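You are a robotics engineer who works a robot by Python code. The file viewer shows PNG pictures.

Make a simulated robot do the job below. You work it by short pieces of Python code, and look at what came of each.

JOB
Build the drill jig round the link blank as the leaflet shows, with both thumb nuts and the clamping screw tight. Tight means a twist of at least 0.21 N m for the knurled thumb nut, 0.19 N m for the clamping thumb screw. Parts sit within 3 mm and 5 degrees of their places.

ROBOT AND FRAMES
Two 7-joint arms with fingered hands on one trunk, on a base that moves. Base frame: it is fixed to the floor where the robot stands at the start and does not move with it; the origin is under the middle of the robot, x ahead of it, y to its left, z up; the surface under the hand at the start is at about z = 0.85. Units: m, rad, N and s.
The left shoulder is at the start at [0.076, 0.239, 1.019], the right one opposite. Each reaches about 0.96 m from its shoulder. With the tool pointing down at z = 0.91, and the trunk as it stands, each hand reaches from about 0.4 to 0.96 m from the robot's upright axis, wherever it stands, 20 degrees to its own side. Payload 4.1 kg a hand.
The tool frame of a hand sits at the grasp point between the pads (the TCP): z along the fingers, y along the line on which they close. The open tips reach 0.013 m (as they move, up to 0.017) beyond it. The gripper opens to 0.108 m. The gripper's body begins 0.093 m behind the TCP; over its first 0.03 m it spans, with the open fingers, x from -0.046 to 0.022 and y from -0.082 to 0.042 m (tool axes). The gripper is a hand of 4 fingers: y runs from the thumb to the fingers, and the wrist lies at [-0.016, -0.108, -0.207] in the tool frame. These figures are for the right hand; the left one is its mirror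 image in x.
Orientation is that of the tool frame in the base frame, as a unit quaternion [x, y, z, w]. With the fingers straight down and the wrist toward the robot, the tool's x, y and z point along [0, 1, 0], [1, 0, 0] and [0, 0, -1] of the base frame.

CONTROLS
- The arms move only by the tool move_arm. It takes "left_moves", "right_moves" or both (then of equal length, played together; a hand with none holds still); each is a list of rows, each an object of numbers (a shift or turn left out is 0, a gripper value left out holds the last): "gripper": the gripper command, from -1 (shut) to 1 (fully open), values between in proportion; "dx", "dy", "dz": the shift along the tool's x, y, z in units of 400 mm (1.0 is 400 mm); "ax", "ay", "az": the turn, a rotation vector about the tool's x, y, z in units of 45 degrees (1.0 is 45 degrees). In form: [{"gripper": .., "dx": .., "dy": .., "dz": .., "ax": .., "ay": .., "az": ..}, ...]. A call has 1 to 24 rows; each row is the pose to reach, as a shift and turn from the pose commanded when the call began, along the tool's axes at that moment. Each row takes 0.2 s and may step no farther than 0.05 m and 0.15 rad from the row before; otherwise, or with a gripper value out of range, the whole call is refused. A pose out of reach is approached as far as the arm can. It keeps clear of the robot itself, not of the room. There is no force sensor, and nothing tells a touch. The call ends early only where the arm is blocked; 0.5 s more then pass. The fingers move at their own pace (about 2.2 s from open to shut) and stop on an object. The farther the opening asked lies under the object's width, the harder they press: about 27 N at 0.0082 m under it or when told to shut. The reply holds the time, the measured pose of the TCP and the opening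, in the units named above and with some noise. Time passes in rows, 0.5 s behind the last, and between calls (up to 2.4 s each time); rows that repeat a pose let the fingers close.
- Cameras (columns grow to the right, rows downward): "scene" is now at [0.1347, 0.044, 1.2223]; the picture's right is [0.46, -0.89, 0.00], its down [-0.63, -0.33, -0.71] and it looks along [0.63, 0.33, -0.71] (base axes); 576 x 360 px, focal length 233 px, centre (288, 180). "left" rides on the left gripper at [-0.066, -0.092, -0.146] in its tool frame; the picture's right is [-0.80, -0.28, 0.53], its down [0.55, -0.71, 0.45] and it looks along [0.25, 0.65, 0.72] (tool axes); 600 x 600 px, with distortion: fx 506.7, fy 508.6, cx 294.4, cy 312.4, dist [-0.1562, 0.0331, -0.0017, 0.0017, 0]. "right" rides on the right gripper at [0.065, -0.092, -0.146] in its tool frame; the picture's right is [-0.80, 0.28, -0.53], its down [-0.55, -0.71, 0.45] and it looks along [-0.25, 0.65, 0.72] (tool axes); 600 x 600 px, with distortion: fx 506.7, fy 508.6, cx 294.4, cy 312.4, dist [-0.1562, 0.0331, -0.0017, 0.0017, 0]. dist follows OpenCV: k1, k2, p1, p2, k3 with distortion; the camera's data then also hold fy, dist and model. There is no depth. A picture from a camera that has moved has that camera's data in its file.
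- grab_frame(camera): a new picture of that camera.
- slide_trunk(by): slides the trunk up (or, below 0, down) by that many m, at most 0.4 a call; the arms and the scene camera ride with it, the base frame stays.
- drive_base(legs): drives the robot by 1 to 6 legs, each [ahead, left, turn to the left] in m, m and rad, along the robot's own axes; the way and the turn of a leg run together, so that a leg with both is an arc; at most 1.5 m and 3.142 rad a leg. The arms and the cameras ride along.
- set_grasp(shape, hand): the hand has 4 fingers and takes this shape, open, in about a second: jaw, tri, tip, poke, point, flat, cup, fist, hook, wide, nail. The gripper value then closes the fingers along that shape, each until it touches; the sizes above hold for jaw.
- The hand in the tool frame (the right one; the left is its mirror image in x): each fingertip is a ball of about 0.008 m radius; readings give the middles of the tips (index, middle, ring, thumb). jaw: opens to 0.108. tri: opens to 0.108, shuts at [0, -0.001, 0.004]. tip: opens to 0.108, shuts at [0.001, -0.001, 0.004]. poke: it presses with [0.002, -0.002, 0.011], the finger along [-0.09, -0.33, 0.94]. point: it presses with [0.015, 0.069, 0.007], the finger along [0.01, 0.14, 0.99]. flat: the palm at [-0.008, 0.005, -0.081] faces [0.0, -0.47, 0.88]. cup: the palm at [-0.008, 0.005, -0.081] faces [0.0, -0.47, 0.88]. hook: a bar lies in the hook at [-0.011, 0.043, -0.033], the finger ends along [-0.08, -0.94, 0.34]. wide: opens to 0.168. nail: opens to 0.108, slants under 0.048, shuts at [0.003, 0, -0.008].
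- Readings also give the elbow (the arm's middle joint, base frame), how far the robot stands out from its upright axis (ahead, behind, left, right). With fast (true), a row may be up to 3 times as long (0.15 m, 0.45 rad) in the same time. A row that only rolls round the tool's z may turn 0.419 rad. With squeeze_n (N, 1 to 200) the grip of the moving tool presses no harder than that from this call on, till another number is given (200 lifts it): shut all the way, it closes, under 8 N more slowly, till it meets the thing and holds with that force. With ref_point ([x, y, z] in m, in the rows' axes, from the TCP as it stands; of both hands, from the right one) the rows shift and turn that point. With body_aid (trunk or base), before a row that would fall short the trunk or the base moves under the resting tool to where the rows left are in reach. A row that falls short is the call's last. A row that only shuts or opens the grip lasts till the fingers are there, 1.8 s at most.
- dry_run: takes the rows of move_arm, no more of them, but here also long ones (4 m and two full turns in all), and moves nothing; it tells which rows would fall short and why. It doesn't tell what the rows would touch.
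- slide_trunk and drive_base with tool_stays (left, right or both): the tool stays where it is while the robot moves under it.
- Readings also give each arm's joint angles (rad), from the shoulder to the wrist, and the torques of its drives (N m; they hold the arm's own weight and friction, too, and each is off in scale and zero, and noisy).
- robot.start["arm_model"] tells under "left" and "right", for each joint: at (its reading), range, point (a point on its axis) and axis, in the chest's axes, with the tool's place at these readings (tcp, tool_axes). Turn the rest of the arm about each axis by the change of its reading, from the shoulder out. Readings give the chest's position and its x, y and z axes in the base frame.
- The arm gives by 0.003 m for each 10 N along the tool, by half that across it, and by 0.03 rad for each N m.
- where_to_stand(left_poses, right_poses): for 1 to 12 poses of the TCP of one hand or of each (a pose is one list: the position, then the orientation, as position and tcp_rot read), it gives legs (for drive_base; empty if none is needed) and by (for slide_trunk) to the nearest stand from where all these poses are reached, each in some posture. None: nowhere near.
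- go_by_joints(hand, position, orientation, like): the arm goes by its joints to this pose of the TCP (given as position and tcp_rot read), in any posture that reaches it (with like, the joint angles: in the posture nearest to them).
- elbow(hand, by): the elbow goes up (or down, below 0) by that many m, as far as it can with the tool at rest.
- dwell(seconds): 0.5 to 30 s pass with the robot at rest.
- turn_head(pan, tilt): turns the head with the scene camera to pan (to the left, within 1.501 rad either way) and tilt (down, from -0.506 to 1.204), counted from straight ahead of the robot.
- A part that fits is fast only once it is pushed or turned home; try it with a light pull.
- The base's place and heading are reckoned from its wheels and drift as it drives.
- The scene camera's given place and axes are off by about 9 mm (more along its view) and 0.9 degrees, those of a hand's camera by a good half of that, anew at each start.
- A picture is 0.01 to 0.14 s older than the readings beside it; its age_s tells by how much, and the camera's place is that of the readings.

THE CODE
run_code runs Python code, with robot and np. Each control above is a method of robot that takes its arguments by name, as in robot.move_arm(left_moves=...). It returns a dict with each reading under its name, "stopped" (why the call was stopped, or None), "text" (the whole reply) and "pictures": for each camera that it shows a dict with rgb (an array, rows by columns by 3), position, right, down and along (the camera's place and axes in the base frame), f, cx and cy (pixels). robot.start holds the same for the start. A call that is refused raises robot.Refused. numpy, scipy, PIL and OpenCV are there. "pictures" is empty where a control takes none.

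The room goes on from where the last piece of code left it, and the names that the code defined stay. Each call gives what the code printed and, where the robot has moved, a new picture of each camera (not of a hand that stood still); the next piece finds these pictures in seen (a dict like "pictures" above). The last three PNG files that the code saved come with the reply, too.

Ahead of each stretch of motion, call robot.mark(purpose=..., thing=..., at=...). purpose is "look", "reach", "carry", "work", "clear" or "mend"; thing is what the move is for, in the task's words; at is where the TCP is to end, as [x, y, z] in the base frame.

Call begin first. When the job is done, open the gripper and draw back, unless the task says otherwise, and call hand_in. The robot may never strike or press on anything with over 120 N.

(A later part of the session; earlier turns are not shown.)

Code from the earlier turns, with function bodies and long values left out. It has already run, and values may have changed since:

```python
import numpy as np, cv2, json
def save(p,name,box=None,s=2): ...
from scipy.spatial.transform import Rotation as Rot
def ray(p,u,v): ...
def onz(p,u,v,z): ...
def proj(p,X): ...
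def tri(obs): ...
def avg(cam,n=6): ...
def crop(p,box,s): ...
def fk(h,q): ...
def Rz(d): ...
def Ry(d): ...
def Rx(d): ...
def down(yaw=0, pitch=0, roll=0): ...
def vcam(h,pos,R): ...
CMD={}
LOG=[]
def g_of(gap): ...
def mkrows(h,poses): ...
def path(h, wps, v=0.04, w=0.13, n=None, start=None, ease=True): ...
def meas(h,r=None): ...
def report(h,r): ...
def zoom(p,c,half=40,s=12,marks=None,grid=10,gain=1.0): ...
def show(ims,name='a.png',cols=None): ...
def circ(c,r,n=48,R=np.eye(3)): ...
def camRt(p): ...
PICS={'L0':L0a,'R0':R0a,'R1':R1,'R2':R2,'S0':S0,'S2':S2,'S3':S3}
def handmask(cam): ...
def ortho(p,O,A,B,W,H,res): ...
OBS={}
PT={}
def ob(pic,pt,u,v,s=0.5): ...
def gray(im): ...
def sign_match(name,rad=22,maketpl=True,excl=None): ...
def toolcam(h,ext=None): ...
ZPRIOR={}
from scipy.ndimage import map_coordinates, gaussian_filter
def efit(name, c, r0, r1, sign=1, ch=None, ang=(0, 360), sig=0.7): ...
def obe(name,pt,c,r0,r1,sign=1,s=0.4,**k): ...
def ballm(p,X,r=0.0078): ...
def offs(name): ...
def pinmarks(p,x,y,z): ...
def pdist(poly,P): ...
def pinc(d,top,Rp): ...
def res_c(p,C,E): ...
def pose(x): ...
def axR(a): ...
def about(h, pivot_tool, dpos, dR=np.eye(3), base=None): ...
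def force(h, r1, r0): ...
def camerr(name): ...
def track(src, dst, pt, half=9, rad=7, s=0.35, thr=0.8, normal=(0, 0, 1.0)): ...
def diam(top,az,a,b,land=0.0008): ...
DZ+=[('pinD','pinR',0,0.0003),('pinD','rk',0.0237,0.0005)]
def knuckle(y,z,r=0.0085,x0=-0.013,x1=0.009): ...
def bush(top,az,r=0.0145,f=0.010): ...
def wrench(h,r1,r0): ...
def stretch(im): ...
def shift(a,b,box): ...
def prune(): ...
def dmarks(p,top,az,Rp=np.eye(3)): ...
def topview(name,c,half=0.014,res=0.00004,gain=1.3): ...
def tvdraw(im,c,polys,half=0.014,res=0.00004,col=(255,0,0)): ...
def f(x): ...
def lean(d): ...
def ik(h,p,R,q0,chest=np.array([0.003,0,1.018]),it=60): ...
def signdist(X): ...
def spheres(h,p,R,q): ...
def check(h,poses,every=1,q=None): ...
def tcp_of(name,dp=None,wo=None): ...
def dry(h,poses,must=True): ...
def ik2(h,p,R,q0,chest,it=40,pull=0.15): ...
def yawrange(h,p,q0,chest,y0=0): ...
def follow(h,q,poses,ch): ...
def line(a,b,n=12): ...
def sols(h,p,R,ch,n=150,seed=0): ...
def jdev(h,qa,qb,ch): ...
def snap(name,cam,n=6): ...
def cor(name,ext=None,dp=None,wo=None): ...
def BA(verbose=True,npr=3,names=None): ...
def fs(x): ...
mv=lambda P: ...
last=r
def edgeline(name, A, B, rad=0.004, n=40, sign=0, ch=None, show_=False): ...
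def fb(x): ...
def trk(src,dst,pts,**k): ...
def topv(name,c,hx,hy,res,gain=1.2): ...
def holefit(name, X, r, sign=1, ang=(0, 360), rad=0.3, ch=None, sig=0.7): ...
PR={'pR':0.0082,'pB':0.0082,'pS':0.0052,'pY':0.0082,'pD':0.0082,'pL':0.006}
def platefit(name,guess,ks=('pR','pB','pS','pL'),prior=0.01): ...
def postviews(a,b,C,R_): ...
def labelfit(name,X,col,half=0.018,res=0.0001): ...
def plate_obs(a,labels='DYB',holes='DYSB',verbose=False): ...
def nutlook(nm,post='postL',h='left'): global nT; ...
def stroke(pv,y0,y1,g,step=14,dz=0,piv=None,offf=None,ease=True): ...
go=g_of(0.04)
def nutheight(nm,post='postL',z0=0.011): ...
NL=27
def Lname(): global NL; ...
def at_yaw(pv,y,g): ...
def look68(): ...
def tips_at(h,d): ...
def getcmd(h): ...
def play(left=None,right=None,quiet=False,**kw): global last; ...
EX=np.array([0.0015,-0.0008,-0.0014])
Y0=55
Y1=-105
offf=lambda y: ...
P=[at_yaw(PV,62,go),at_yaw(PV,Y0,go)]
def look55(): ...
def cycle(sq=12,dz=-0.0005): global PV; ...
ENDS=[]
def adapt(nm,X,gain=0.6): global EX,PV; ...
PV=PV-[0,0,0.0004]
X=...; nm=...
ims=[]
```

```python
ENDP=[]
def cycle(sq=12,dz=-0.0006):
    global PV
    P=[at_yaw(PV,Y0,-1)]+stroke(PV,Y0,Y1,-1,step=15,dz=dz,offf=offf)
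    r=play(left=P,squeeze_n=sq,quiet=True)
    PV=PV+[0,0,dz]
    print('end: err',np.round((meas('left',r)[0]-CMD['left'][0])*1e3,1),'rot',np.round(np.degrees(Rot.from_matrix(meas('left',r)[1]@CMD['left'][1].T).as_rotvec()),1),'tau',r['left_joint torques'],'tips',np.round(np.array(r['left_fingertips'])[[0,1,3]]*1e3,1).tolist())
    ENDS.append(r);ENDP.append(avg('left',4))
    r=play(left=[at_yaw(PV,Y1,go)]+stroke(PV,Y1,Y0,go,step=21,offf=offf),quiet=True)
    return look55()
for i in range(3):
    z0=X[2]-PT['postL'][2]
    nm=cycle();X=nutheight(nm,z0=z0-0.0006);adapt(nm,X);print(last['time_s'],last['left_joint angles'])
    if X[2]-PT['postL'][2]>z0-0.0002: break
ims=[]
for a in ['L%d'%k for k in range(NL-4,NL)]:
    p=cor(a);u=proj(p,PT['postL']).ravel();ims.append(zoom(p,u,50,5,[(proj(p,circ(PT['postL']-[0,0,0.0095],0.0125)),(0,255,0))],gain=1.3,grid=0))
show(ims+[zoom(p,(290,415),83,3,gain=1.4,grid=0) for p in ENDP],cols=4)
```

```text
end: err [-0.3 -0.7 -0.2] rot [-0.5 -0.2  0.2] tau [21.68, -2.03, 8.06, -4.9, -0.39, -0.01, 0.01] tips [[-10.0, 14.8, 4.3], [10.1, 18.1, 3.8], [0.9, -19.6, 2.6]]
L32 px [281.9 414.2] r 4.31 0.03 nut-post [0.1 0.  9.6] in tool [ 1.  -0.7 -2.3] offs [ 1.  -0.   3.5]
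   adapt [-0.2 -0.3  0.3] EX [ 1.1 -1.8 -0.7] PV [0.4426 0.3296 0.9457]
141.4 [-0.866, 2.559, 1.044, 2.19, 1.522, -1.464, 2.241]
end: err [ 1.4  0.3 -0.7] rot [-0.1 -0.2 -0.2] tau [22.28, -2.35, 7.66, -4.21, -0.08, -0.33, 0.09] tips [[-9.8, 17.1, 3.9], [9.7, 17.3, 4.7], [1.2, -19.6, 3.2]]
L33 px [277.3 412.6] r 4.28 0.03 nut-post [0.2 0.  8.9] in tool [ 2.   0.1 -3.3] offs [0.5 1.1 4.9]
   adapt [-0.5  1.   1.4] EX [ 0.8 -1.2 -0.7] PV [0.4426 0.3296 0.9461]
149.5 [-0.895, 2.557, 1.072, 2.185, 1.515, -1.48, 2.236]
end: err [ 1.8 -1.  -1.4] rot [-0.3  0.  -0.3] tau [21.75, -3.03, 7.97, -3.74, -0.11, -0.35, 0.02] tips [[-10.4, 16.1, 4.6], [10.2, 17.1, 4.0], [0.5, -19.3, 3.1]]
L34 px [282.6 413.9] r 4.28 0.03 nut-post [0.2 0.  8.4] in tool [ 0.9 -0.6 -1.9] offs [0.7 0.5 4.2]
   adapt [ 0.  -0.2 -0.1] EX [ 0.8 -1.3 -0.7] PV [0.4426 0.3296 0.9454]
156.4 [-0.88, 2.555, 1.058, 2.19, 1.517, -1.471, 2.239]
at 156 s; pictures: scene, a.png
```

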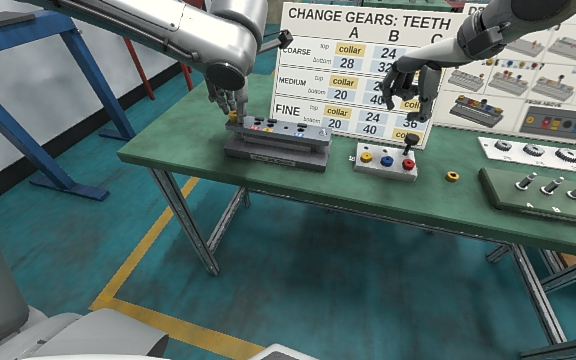

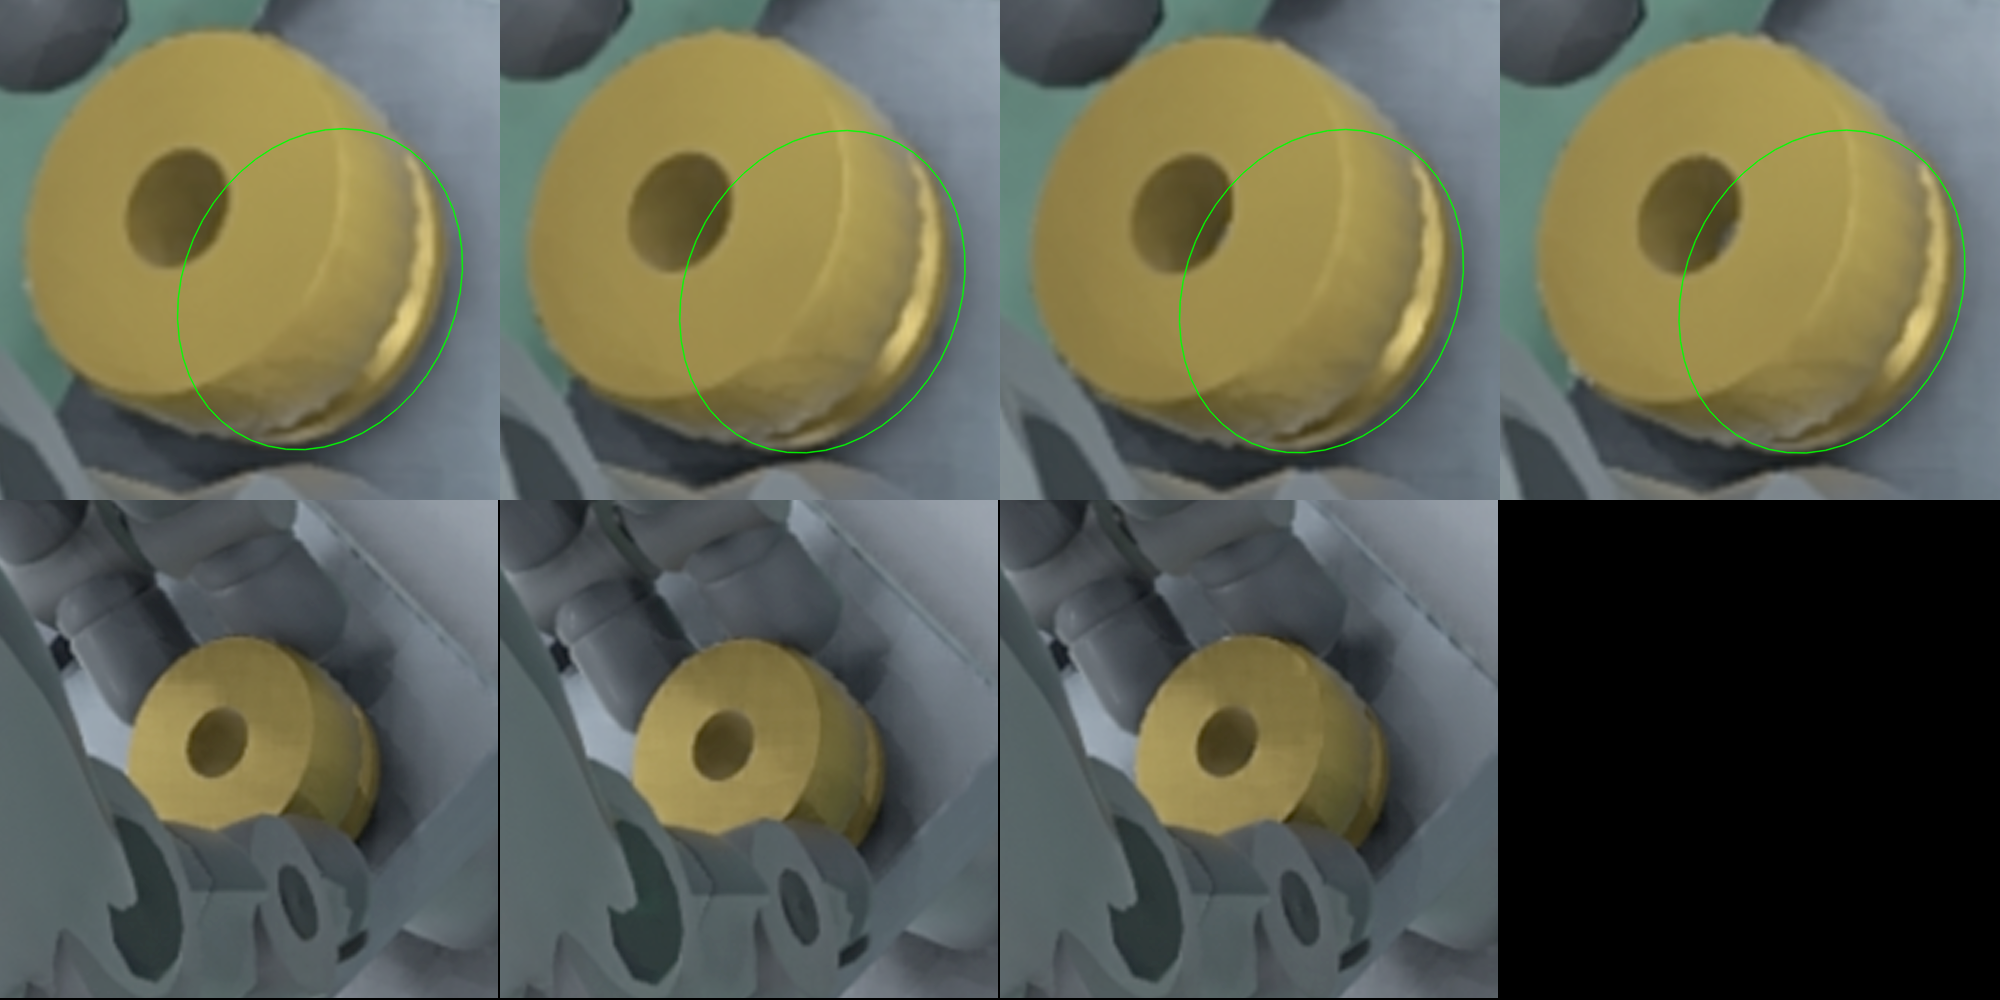

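```python
for i in range(2):
    z0=X[2]-PT['postL'][2]
    nm=cycle(sq=18);X=nutheight(nm,z0=z0-0.0006);adapt(nm,X);print(last['time_s'],last['left_joint angles'])
    if X[2]-PT['postL'][2]>z0-0.0001: break
def nutstrip(n=4):
    ims=[]
    for a in ['L%d'%k for k in range(NL-n,NL)]:
        p=cor(a);u=proj(p,PT['postL']).ravel();ims.append(zoom(p,u,50,5,[(proj(p,circ(PT['postL']-[0,0,0.0095],0.0125)),(0,255,0))],gain=1.3,grid=0))
    show(ims+[zoom(p,(290,415),83,3,gain=1.4,grid=0) for p in ENDP[-n:]],cols=n)
nutstrip()
```

```text
end: err [ 1.  -0.6 -1.5] rot [-0.  -0.2 -0.2] tau [23.58, -2.73, 8.67, -5.05, -0.29, 0.07, 0.05] tips [[-8.1, 16.8, 3.9], [8.9, 17.1, 3.3], [1.2, -18.7, 3.2]]
L35 px [282.2 417.4] r 4.3 0.02 nut-post [0.2 0.  8. ] in tool [ 1.3 -1.8 -2. ] offs [-0.3 -0.4  4.1]
   adapt [-1.1 -0.9  0. ] EX [ 0.2 -1.9 -0.7] PV [0.4426 0.3296 0.9448]
163.7 [-0.873, 2.559, 1.047, 2.19, 1.515, -1.464, 2.241]
end: err [ 1.   0.  -0.9] rot [0.  0.  0.2] tau [24.11, -2.0, 8.92, -4.37, 0.5, 0.01, 0.17] tips [[-10.1, 16.0, 3.3], [10.0, 18.3, 4.1], [1.1, -18.1, 2.6]]
L36 px [281.4 411.2] r 4.3 0.02 nut-post [0.2 0.  7.4] in tool [ 0.8  0.5 -2.1] offs [0.7 0.6 4.3]
   adapt [0.6 0.6 0.1] EX [ 0.5 -1.5 -0.7] PV [0.4426 0.3296 0.9443]
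171.4 [-0.869, 2.56, 1.044, 2.194, 1.515, -1.463, 2.243]
at 171 s; pictures: scene, a.png
```

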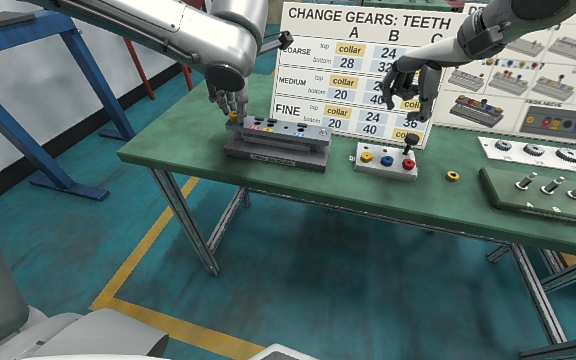

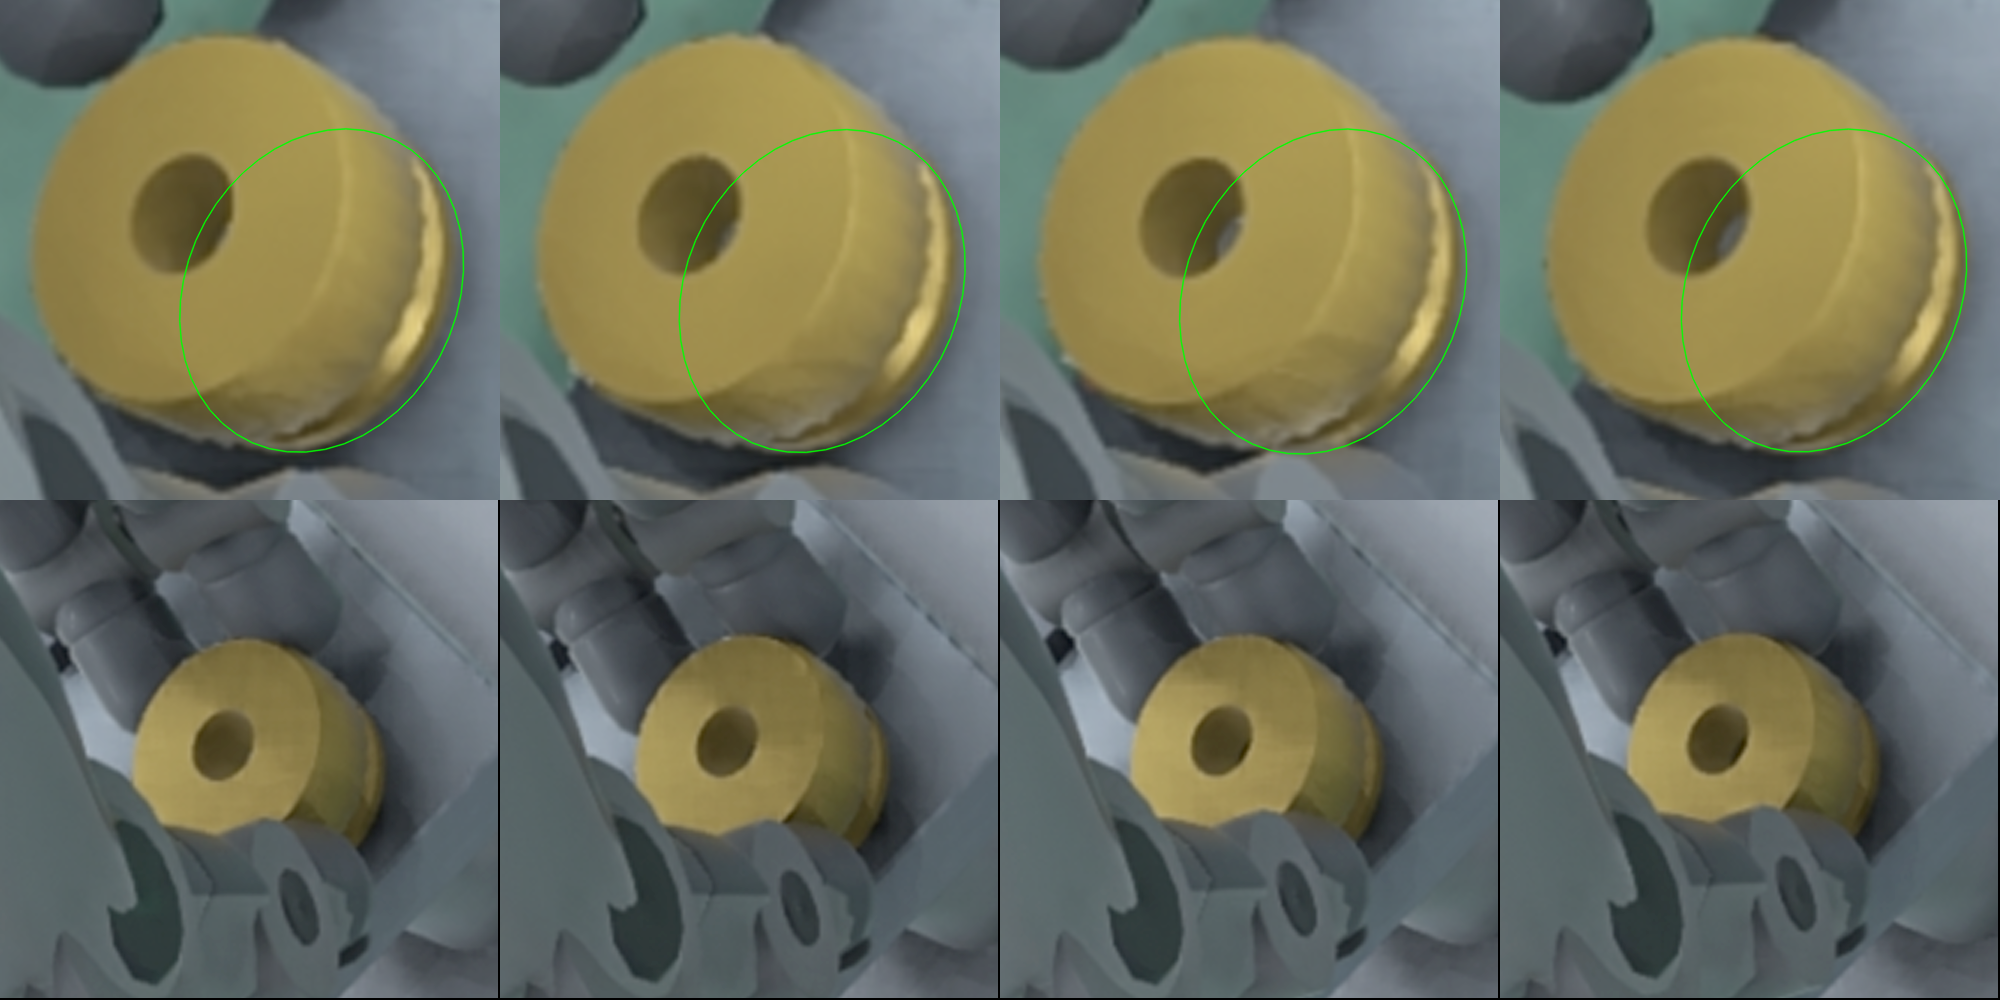

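```python
def turn(sq=18,dz=-0.0005,y1=None):
    global PV
    y1=Y1 if y1 is None else y1
    P=[at_yaw(PV,Y0,-1)]+stroke(PV,Y0,y1,-1,step=15,dz=dz,offf=offf)
    r=play(left=P,squeeze_n=sq,quiet=True);PV=PV+[0,0,dz]
    print('end: err',np.round((meas('left',r)[0]-CMD['left'][0])*1e3,1),'rot',np.round(np.degrees(Rot.from_matrix(meas('left',r)[1]@CMD['left'][1].T).as_rotvec()),1),'tau',r['left_joint torques'],'tips',np.round(np.array(r['left_fingertips'])[[0,1,3]]*1e3,1).tolist())
    ENDS.append(r);ENDP.append(avg('left',6))
    show([zoom(p,(290,415),83,4,gain=1.4,grid=0) for p in ENDP[-3:]])
def back():
    r=play(left=[at_yaw(PV,Y1,go)]+stroke(PV,Y1,Y0,go,step=21,offf=offf),quiet=True);return look55()
turn()
```

```text
end: err [ 1.6 -0.2 -1. ] rot [-0.4 -0.3 -0.2] tau [22.78, -2.41, 8.88, -3.87, 0.39, -0.51, 0.24] tips [[-10.7, 16.8, 3.7], [9.1, 18.6, 4.6], [1.5, -18.9, 3.3]]
at 175 s; pictures: scene, left, a.png
```

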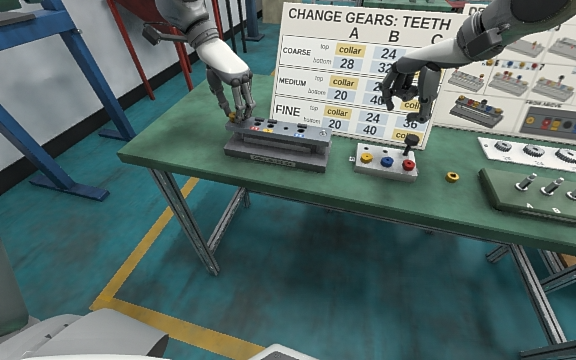

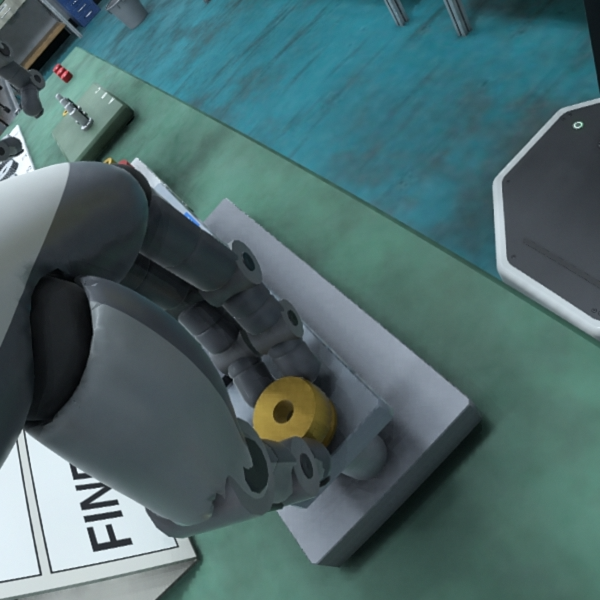

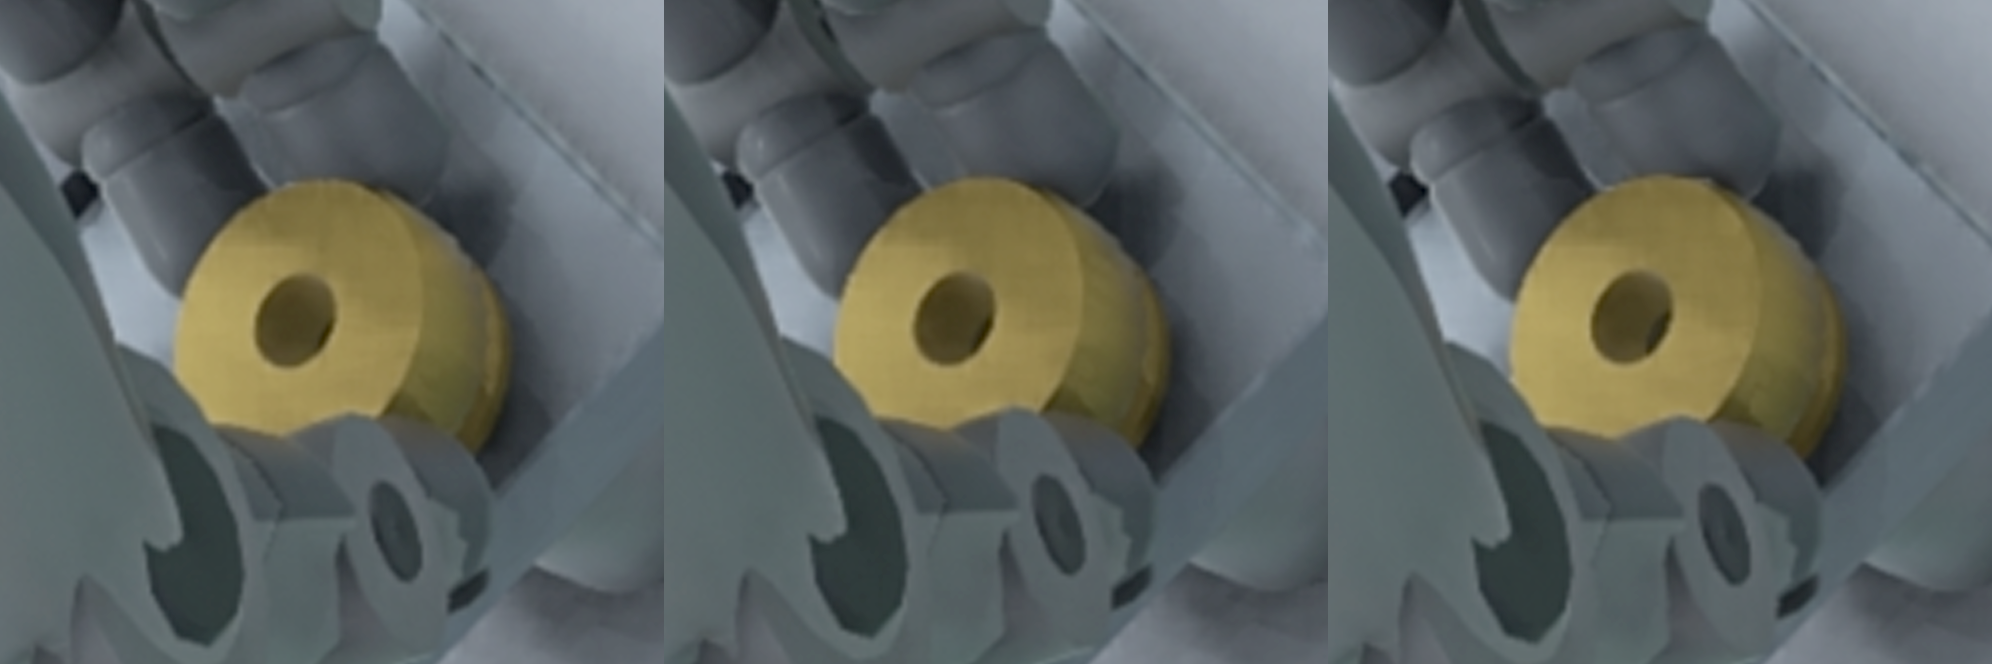

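```python
z0=X[2]-PT['postL'][2]
nm=back();X=nutheight(nm,z0=z0-0.0005);adapt(nm,X,gain=0.4)
turn()
ims=[]
for a in ['L%d'%k for k in range(NL-3,NL)]:
    p=cor(a);u=proj(p,PT['postL']).ravel();ims.append(zoom(p,u,50,6,[(proj(p,circ(PT['postL']-[0,0,0.0095],0.0125)),(0,255,0))],gain=1.3,grid=0))
show(ims,'b.png')
```

```text
L37 px [282.9 411.9] r 4.31 0.02 nut-post [0.1 0.  6.9] in tool [ 0.1 -0.4 -2.6] offs [ 1.2 -0.1  4.8]
   adapt [ 0.7 -0.5  0.6] EX [ 0.8 -1.7 -0.7] PV [0.4426 0.3296 0.9442]
end: err [ 5.4  0.  -1.2] rot [-0.3 -0.3  0.3] tau [21.45, -3.46, 7.23, 0.14, 1.6, -2.48, 0.6] tips [[-9.0, 19.9, 4.5], [10.1, 5.4, 0.9], [-0.2, -16.8, 2.3]]
at 183 s; pictures: scene, left, a.png, b.png
```

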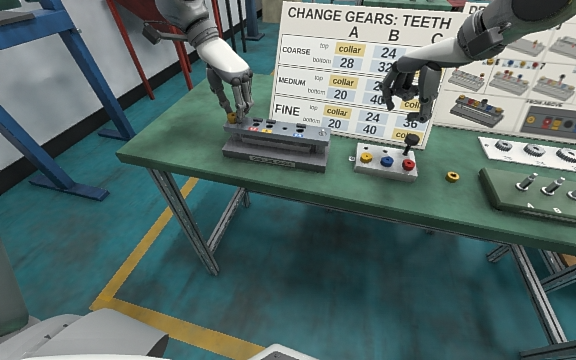

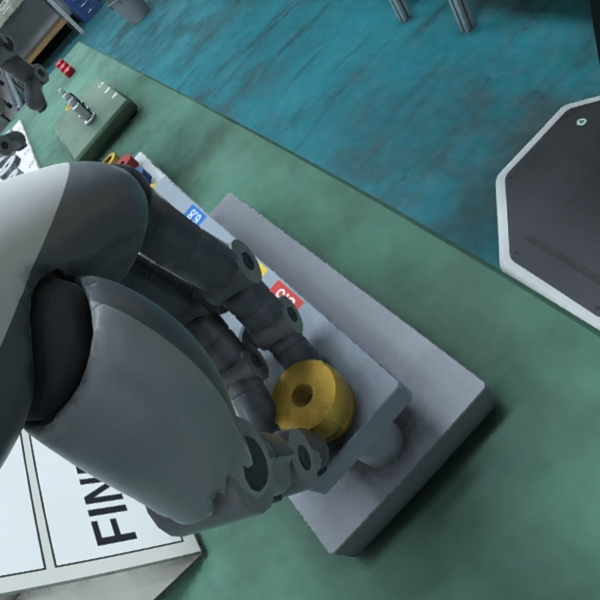

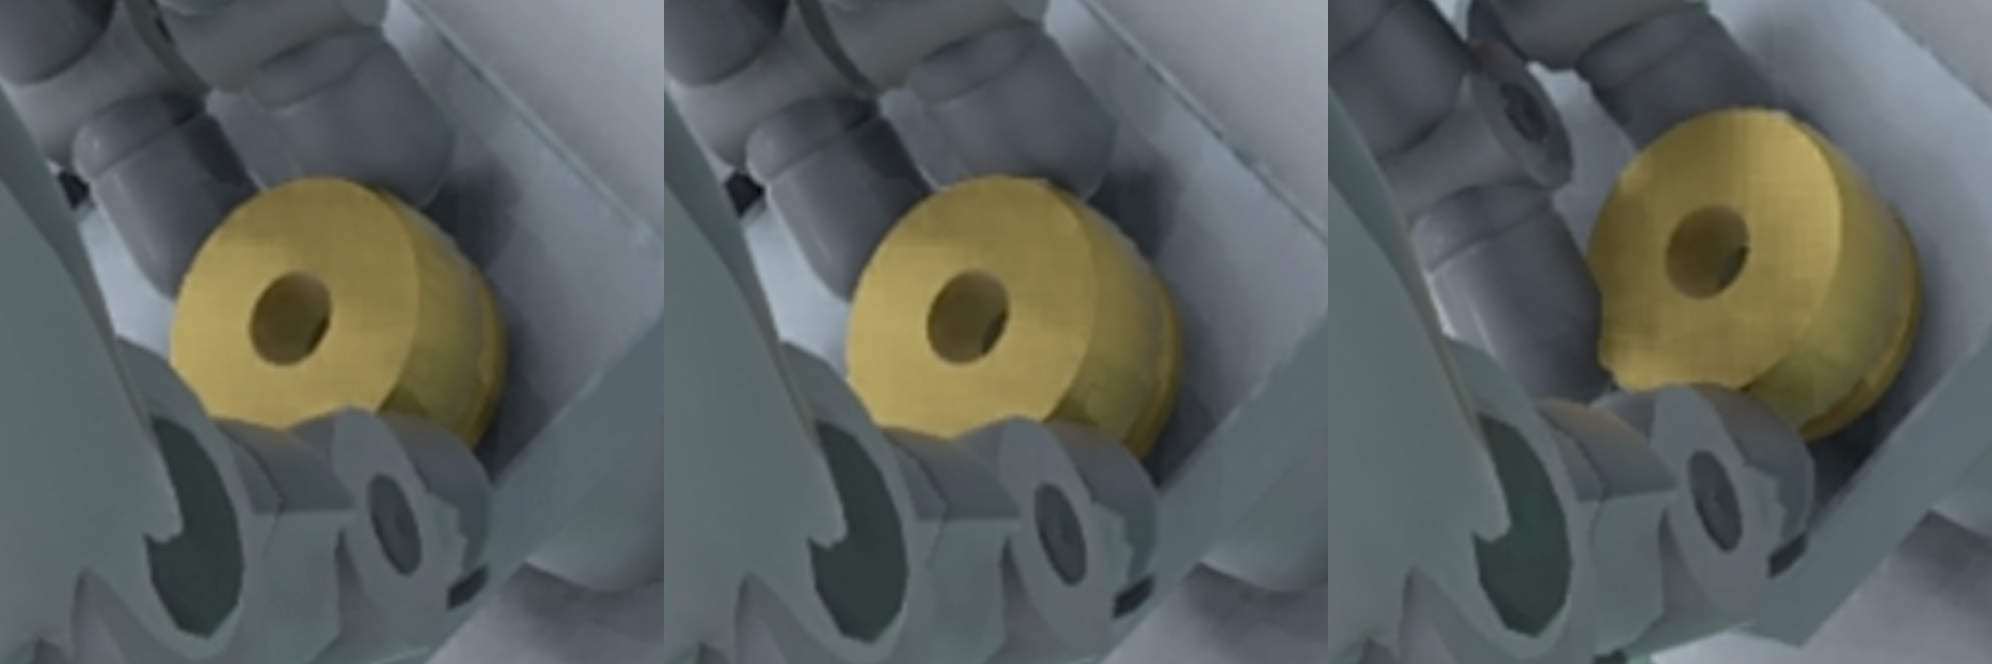

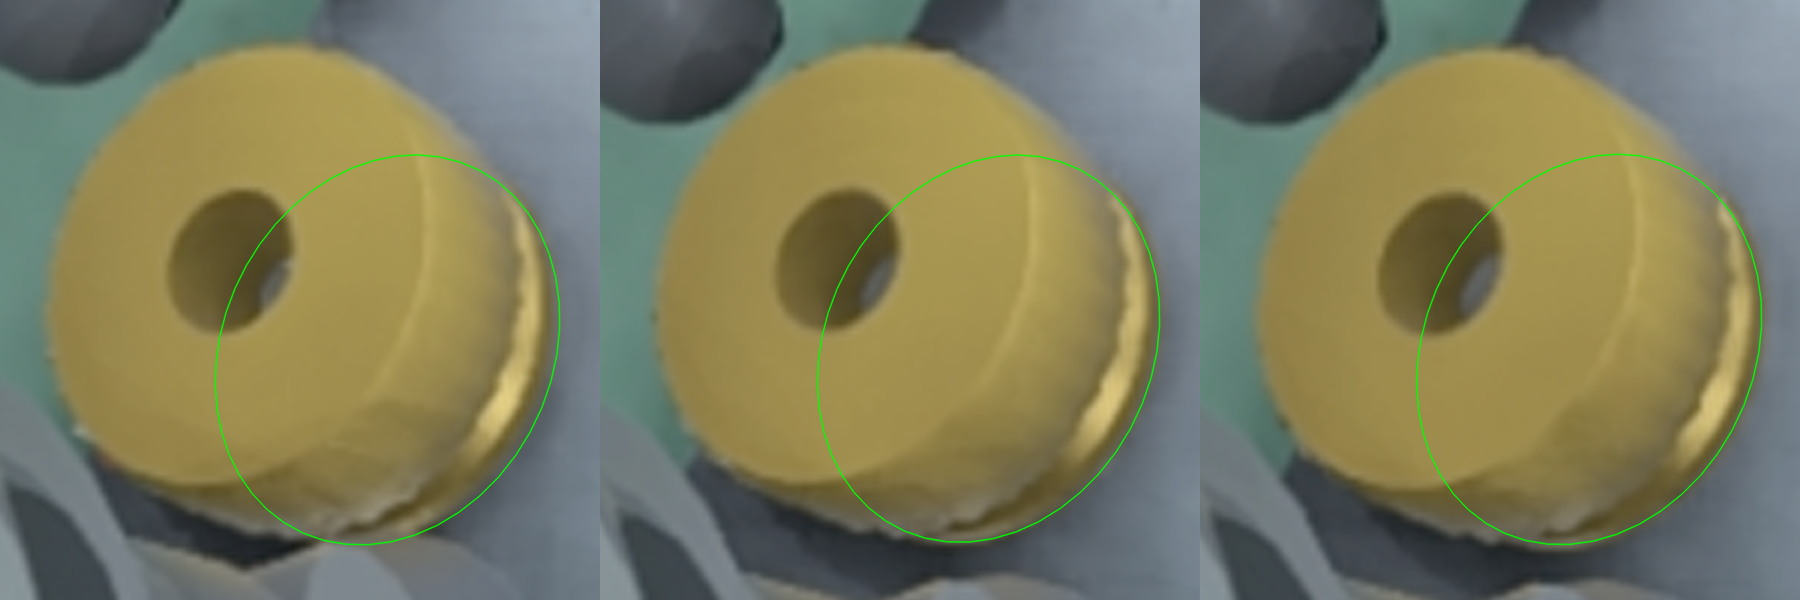

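```python
T=np.array([e['left_joint torques'] for e in ENDS[:-1]]);Q=np.array([e['left_joint angles'] for e in ENDS]);print(T.mean(0).round(2),T.std(0).round(2));print(Q.round(2))
h='left';r=ENDS[-1];f_,Rf,pts,axs=fk(h,r[h+'_joint angles'])
J=np.array([np.r_[np.cross(a,f_-p_),a] for a,p_ in zip(axs,pts)]);d=np.array(r[h+'_joint torques'])-T.mean(0);w=1/np.maximum(T.std(0),0.1)
print(J.round(2),d.round(2))
A_=np.vstack([J*w[:,None],np.diag([1/20,1/20,1/20,1/0.1,1/0.1,1/1.])]);F=np.linalg.lstsq(A_,np.r_[d*w,np.zeros(6)],rcond=None)[0];print('hand exerts',F.round(2),'sd',np.sqrt(np.diag(np.linalg.inv(A_.T@A_))).round(2))
snap('R41','right');snap('S27','scene');print(sign_match('R41'),sign_match('S27'));trk('R38','R41',['bY','bB','bR'],half=7,rad=5);BA(verbose=False)
p=cor('R41')
for k in ['jD','jY','jS','jB']:
    Y,r_,e,uv=holefit('R41',PT[k],PR['p'+k[1]],rad=0.6);Y,r_,e,uv=holefit('R41',Y,PR['p'+k[1]],rad=0.3);print(k,np.round((Y-PT[k])*1e3,1),round(r_*1e3,1),round(e,2))
show([crop(PICS['R40'],(0,0,240,320),3),crop(PICS['R41'],(0,0,240,320),3)])
```

```text
[22.77 -2.65  8.2  -4.29  0.06 -0.35  0.17] [0.86 0.74 0.82 0.45 0.33 0.42 0.15]
[[-1.17  2.47  1.32  1.54  2.68 -1.34 -1.38]
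 [-1.16  2.48  1.31  1.53  2.69 -1.34 -1.39]
 [-1.16  2.47  1.31  1.54  2.68 -1.33 -1.38]
 [-1.17  2.47  1.31  1.54  2.69 -1.33 -1.39]
 [-1.16  2.47  1.31  1.54  2.69 -1.33 -1.39]
 [-1.18  2.48  1.32  1.53  2.68 -1.34 -1.39]
 [-1.17  2.47  1.32  1.54  2.68 -1.33 -1.39]
 [-1.15  2.48  1.28  1.54  2.69 -1.32 -1.39]
 [-1.18  2.47  1.32  1.54  2.68 -1.33 -1.39]
 [-1.17  2.48  1.31  1.54  2.68 -1.32 -1.39]]
[[ 0.1  -0.14  0.47  0.   -0.95 -0.3 ]
 [ 0.03 -0.41 -0.12  0.39  0.27 -0.88]
 [ 0.09 -0.28  0.34 -0.52 -0.72 -0.46]
 [-0.29 -0.2  -0.16  0.18  0.43 -0.88]
 [-0.12 -0.21  0.05 -0.85  0.52  0.08]
 [ 0.21 -0.1   0.01 -0.38 -0.71  0.59]
 [-0.04 -0.    0.01  0.14  0.58  0.8 ]] [-1.32 -0.81 -0.97  4.43  1.54 -2.13  0.43]
hand exerts [-12.58  -0.64  -0.81  -0.01  -0.03  -0.06] sd [1.28 1.08 1.42 0.1  0.1  0.18]
8 15
jD [-3.5  0.6  0. ] 8.0 0.13
jY [-2.8  0.4  0. ] 8.0 0.08
jS [-1.9  0.5  0. ] 5.0 0.08
jB [-1.1  0.5  0. ] 8.0 0.05
at 183 s; pictures: a.png
```

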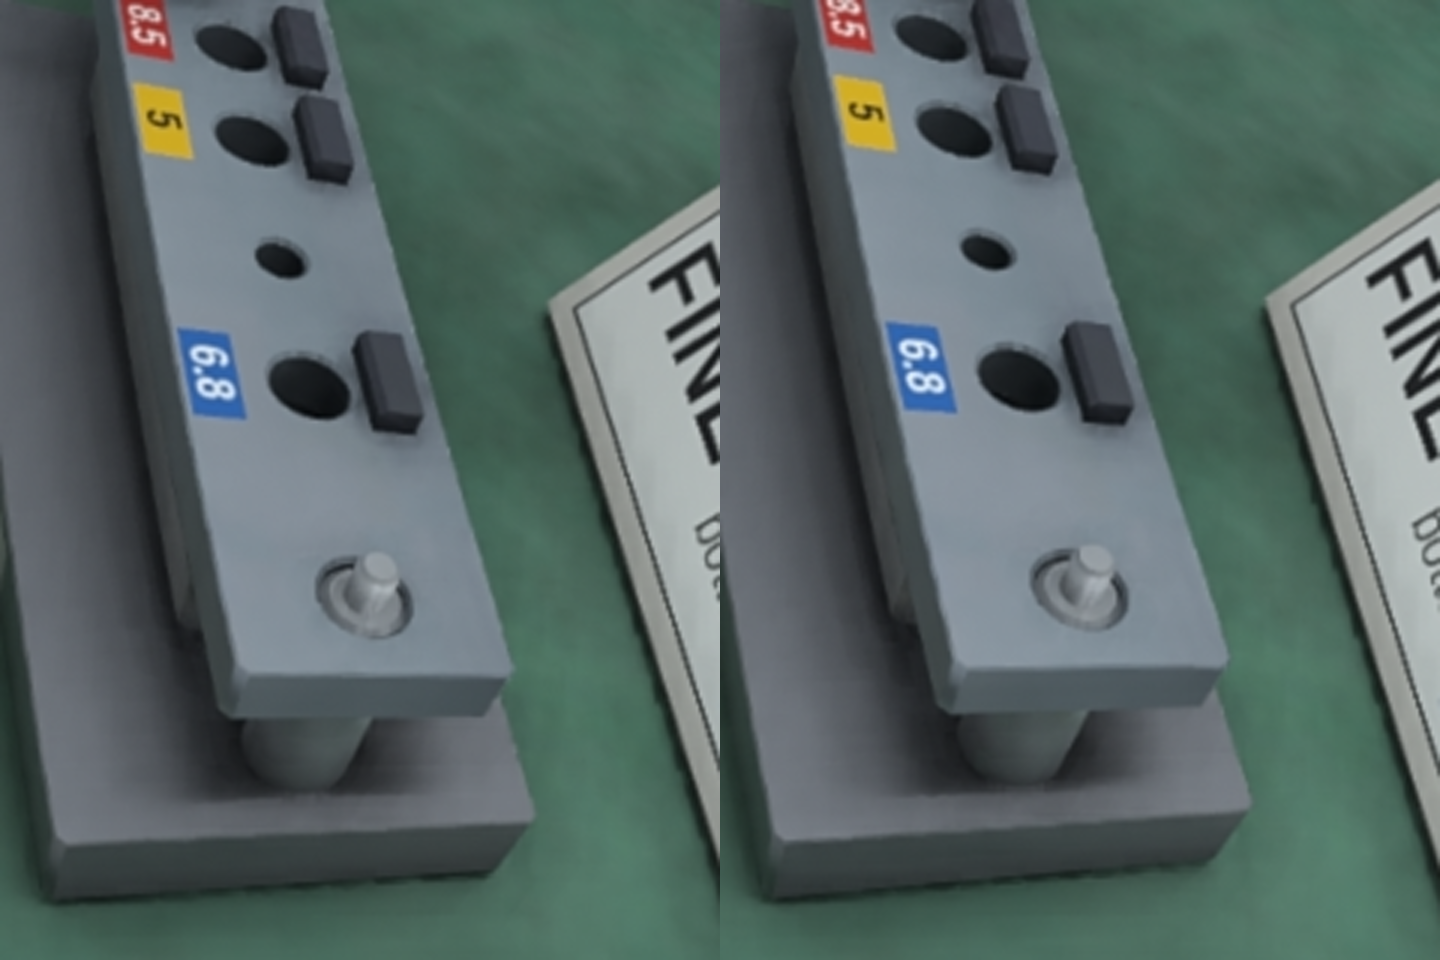

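```python
JK=['postL','postR','hL','hR','baseBR','lD','lY','lB','jD','jY','jS','jB','jD55','jY55'];JN=0
JIG0={k:PT[k].copy() for k in JK}
def rigid2(A,B):
    A=np.array(A)[:,:2];B=np.array(B)[:,:2];a,b=A-A.mean(0),B-B.mean(0);th=np.arctan2((a[:,0]*b[:,1]-a[:,1]*b[:,0]).sum(),(a*b).sum());R_=Rz(np.degrees(th))
    return R_,np.r_[B.mean(0),0]-R_@np.r_[A.mean(0),0]
def jigmove(R_,t_):
    global JN
    JN+=1;pre='J%d_'%JN
    for (a,b) in list(OBS):
        if b in JK: OBS[(a,pre+b)]=OBS.pop((a,b))
    for k in JK:
        PT[pre+k]=PT[k].copy();PT[k]=R_@PT[k]+t_
        if k in ZPRIOR: ZPRIOR[pre+k]=ZPRIOR[k]
        ZPRIOR[k]=(PT[k][2],0.0003)
    for d_ in list(DZ):
        if d_[0] in JK and d_[1] in JK: DZ.remove(d_);DZ.append((pre+d_[0],pre+d_[1],d_[2],d_[3]))
def jigfit(nm,ks=('jD','jY','jS','jB'),rad=0.6):
    A_,B_=[],[]
    for k in ks:
        if k[0]=='j':
            Y,r_,e,uv=holefit(nm,PT[k],PR['p'+k[1]],rad=rad);Y,r_,e,uv=holefit(nm,Y,PR['p'+k[1]],rad=0.25)
            if e>0.2 or abs(r_-PR['p'+k[1]])>0.0004: continue
        else:
            o=labelfit(nm,PT[k],k[1])
            if not(o and 195<o[1]<238): continue
            Y=o[0]
        A_.append(PT[k]);B_.append(Y)
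    R_,t_=rigid2(A_,B_);print('jig fit n',len(A_),'turn %.2f'%np.degrees(np.arctan2(R_[1,0],R_[0,0])),'postL',np.round((R_@PT['postL']+t_-PT['postL'])*1e3,1),'postR',np.round((R_@PT['postR']+t_-PT['postR'])*1e3,1),'res',np.round(np.abs(np.array(A_)@R_.T+t_-B_).max()*1e3,2));return R_,t_
R_,t_=jigfit('R41',('jD','jY','jS','jB','lY','lB'));old=PT['postL'].copy();jigmove(R_,t_);dP=PT['postL']-old
PV=PV+dP+[0,0,0.0005]
P=[at_yaw(PV-dP*0.3,Y1,g_of(0.044))]+stroke(PV,Y1,Y0,g_of(0.044),step=21,offf=offf);dry('left',P)
r=play(left=P)
nm=Lname();snap(nm,'left');snap('R42','right');sign_match('R42');trk('R38','R42',['bY','bB','bR'],half=7,rad=5);BA(verbose=False)
R_,t_=jigfit('R42',('jD','jY','jS','jB','lY','lB'))
save(PICS[nm],'a.png')
```

```text
jig fit n 6 turn 1.36 postL [-4.9  0.3  0. ] postR [0.1 0.6 0. ] res 0.18
every row is in reach
left t 185.3 pos [0.4411 0.3279 0.9425] err mm [ 1.6 -0.   1.2] rot err deg [-0.1 -0.1 -0.2] gap 0.0446 
   q [-0.86, 2.555, 1.037, 2.204, 1.52, -1.457, 2.244] tau [19.4, 0.82, 6.68, -5.06, -1.12, -0.16, -0.01] stopped None
jig fit n 6 turn 0.86 postL [-2.9  0.4  0. ] postR [0.2 0.6 0. ] res 0.29
at 185 s; pictures: scene, left, a.png
```

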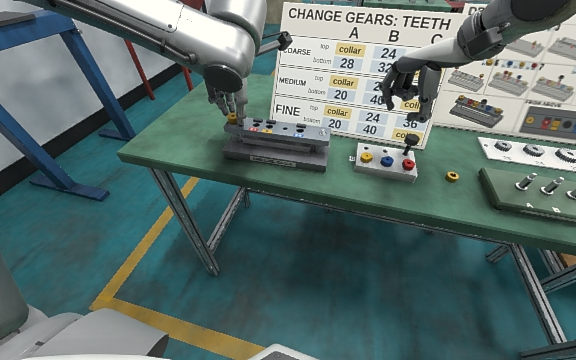

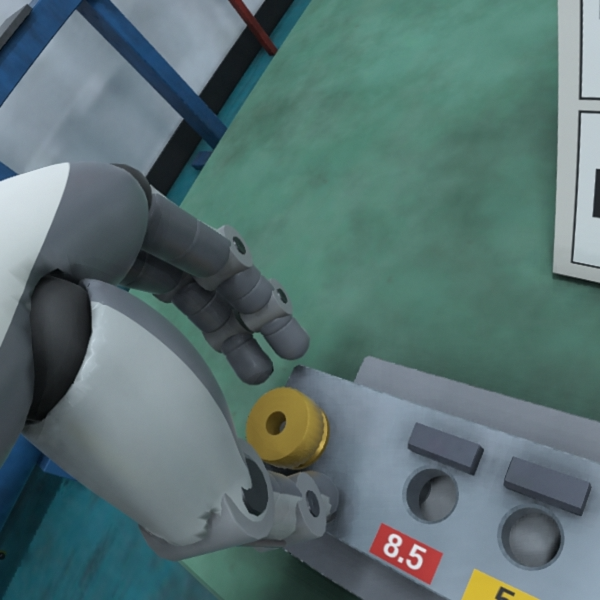

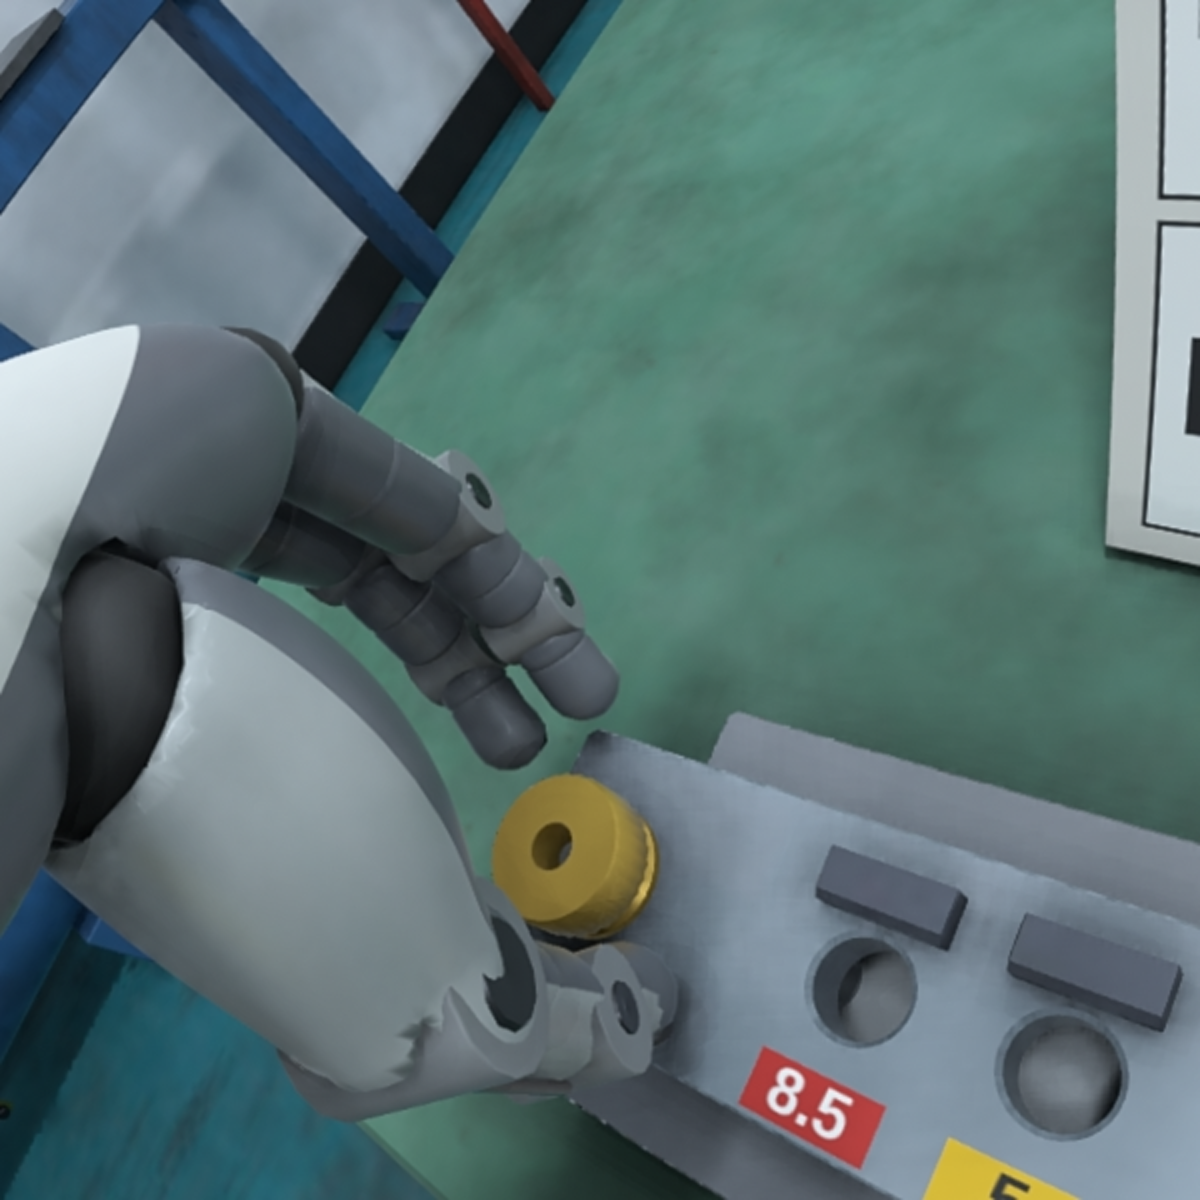

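```python
jigmove(R_,t_)
o=labelfit('L38',PT['lD'],'D');ob('L38','lD',*proj(cor('L38'),o[0]).ravel(),0.25);print(o[0]-PT['lD'])
print(plate_obs('R42',labels='YB'))
for k in ['jD','jY']:
    Y,r_,e,uv=holefit('L38',PT[k]+o[0]-PT['lD'],0.0082,rad=0.15);print(Y-PT[k+'55'],e)
BA(npr=2,names=['lD','jD','jY','jB'])
X=nutheight('L38',z0=0.0065)
def nutview(nm,X,half=0.017,res=0.00007):
    n=int(2*half/res);im,_,_=ortho(cor(nm),np.array(X)+[half,half,0],np.array([0,-1.,0]),np.array([-1.,0,0]),n,n,res)
    g=im.astype(float).mean(2);hp=g-gaussian_filter(g,14);return np.repeat(np.clip(128+hp*25,0,255).astype(np.uint8)[...,None],3,2)
ims=[]
for a,post in [('L35','J1_postL'),('L36','J1_postL'),('L37','J1_postL'),('L38','postL')]:
    Y=nutheight(a,post,z0=0.007);ims.append(nutview(a,Y))
show(ims)
```

```text
[-0.0006 -0.      0.    ]
['lY', 'lB', 'jD', 'jY', 'jS', 'jB']
[-0.0006  0.     -0.0001] 0.10320990695293457
[-0.0006  0.0001 -0.0001] 0.0268042459909126
epoch 1 [ 0.9 -0.9 -1.1  0.1  0.2 -0.3] sd [0.7 0.8 0.7 0.3 0.2 0.3]
L38 1 rms 0.00 dp [ 0. -0. -0.  0. -0.  0.] []
R42 16 rms 0.05 dp [ 0.3  0.3 -0.6  0.2 -0.2 -0.2] []
lD [0.4192 0.2721 0.9228] [0.8 0.8 0.3]
jD [0.439  0.2738 0.9217] [0.6 1.1 0.3]
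jY [0.4417 0.2419 0.9217] [0.6 1.  0.3]
jB [0.4479 0.17   0.9217] [0.5 0.8 0.3]
L38 px [275.4 422.6] r 4.28 0.0 nut-post [-0.6 -0.   6.9] in tool [ 4.8 -1.8 -1.5] offs [0.6 0.9 4.2]
L35 px [282.2 417.4] r 4.3 0.02 nut-post [0.2 0.  8. ] in tool [ 1.3 -1.8 -2.1] offs [-0.4 -0.4  4.1]
L36 px [281.4 411.2] r 4.3 0.02 nut-post [0.2 0.  7.4] in tool [ 0.8  0.5 -2.1] offs [0.6 0.7 4.3]
L37 px [282.9 411.9] r 4.31 0.02 nut-post [0.1 0.  6.9] in tool [ 0.1 -0.4 -2.6] offs [ 1.2 -0.1  4.8]
L38 px [275.4 422.6] r 4.29 0.01 nut-post [-0.6 -0.   6.9] in tool [ 4.8 -1.8 -1.5] offs [0.6 0.9 4.2]
at 185 s; pictures: a.png
```

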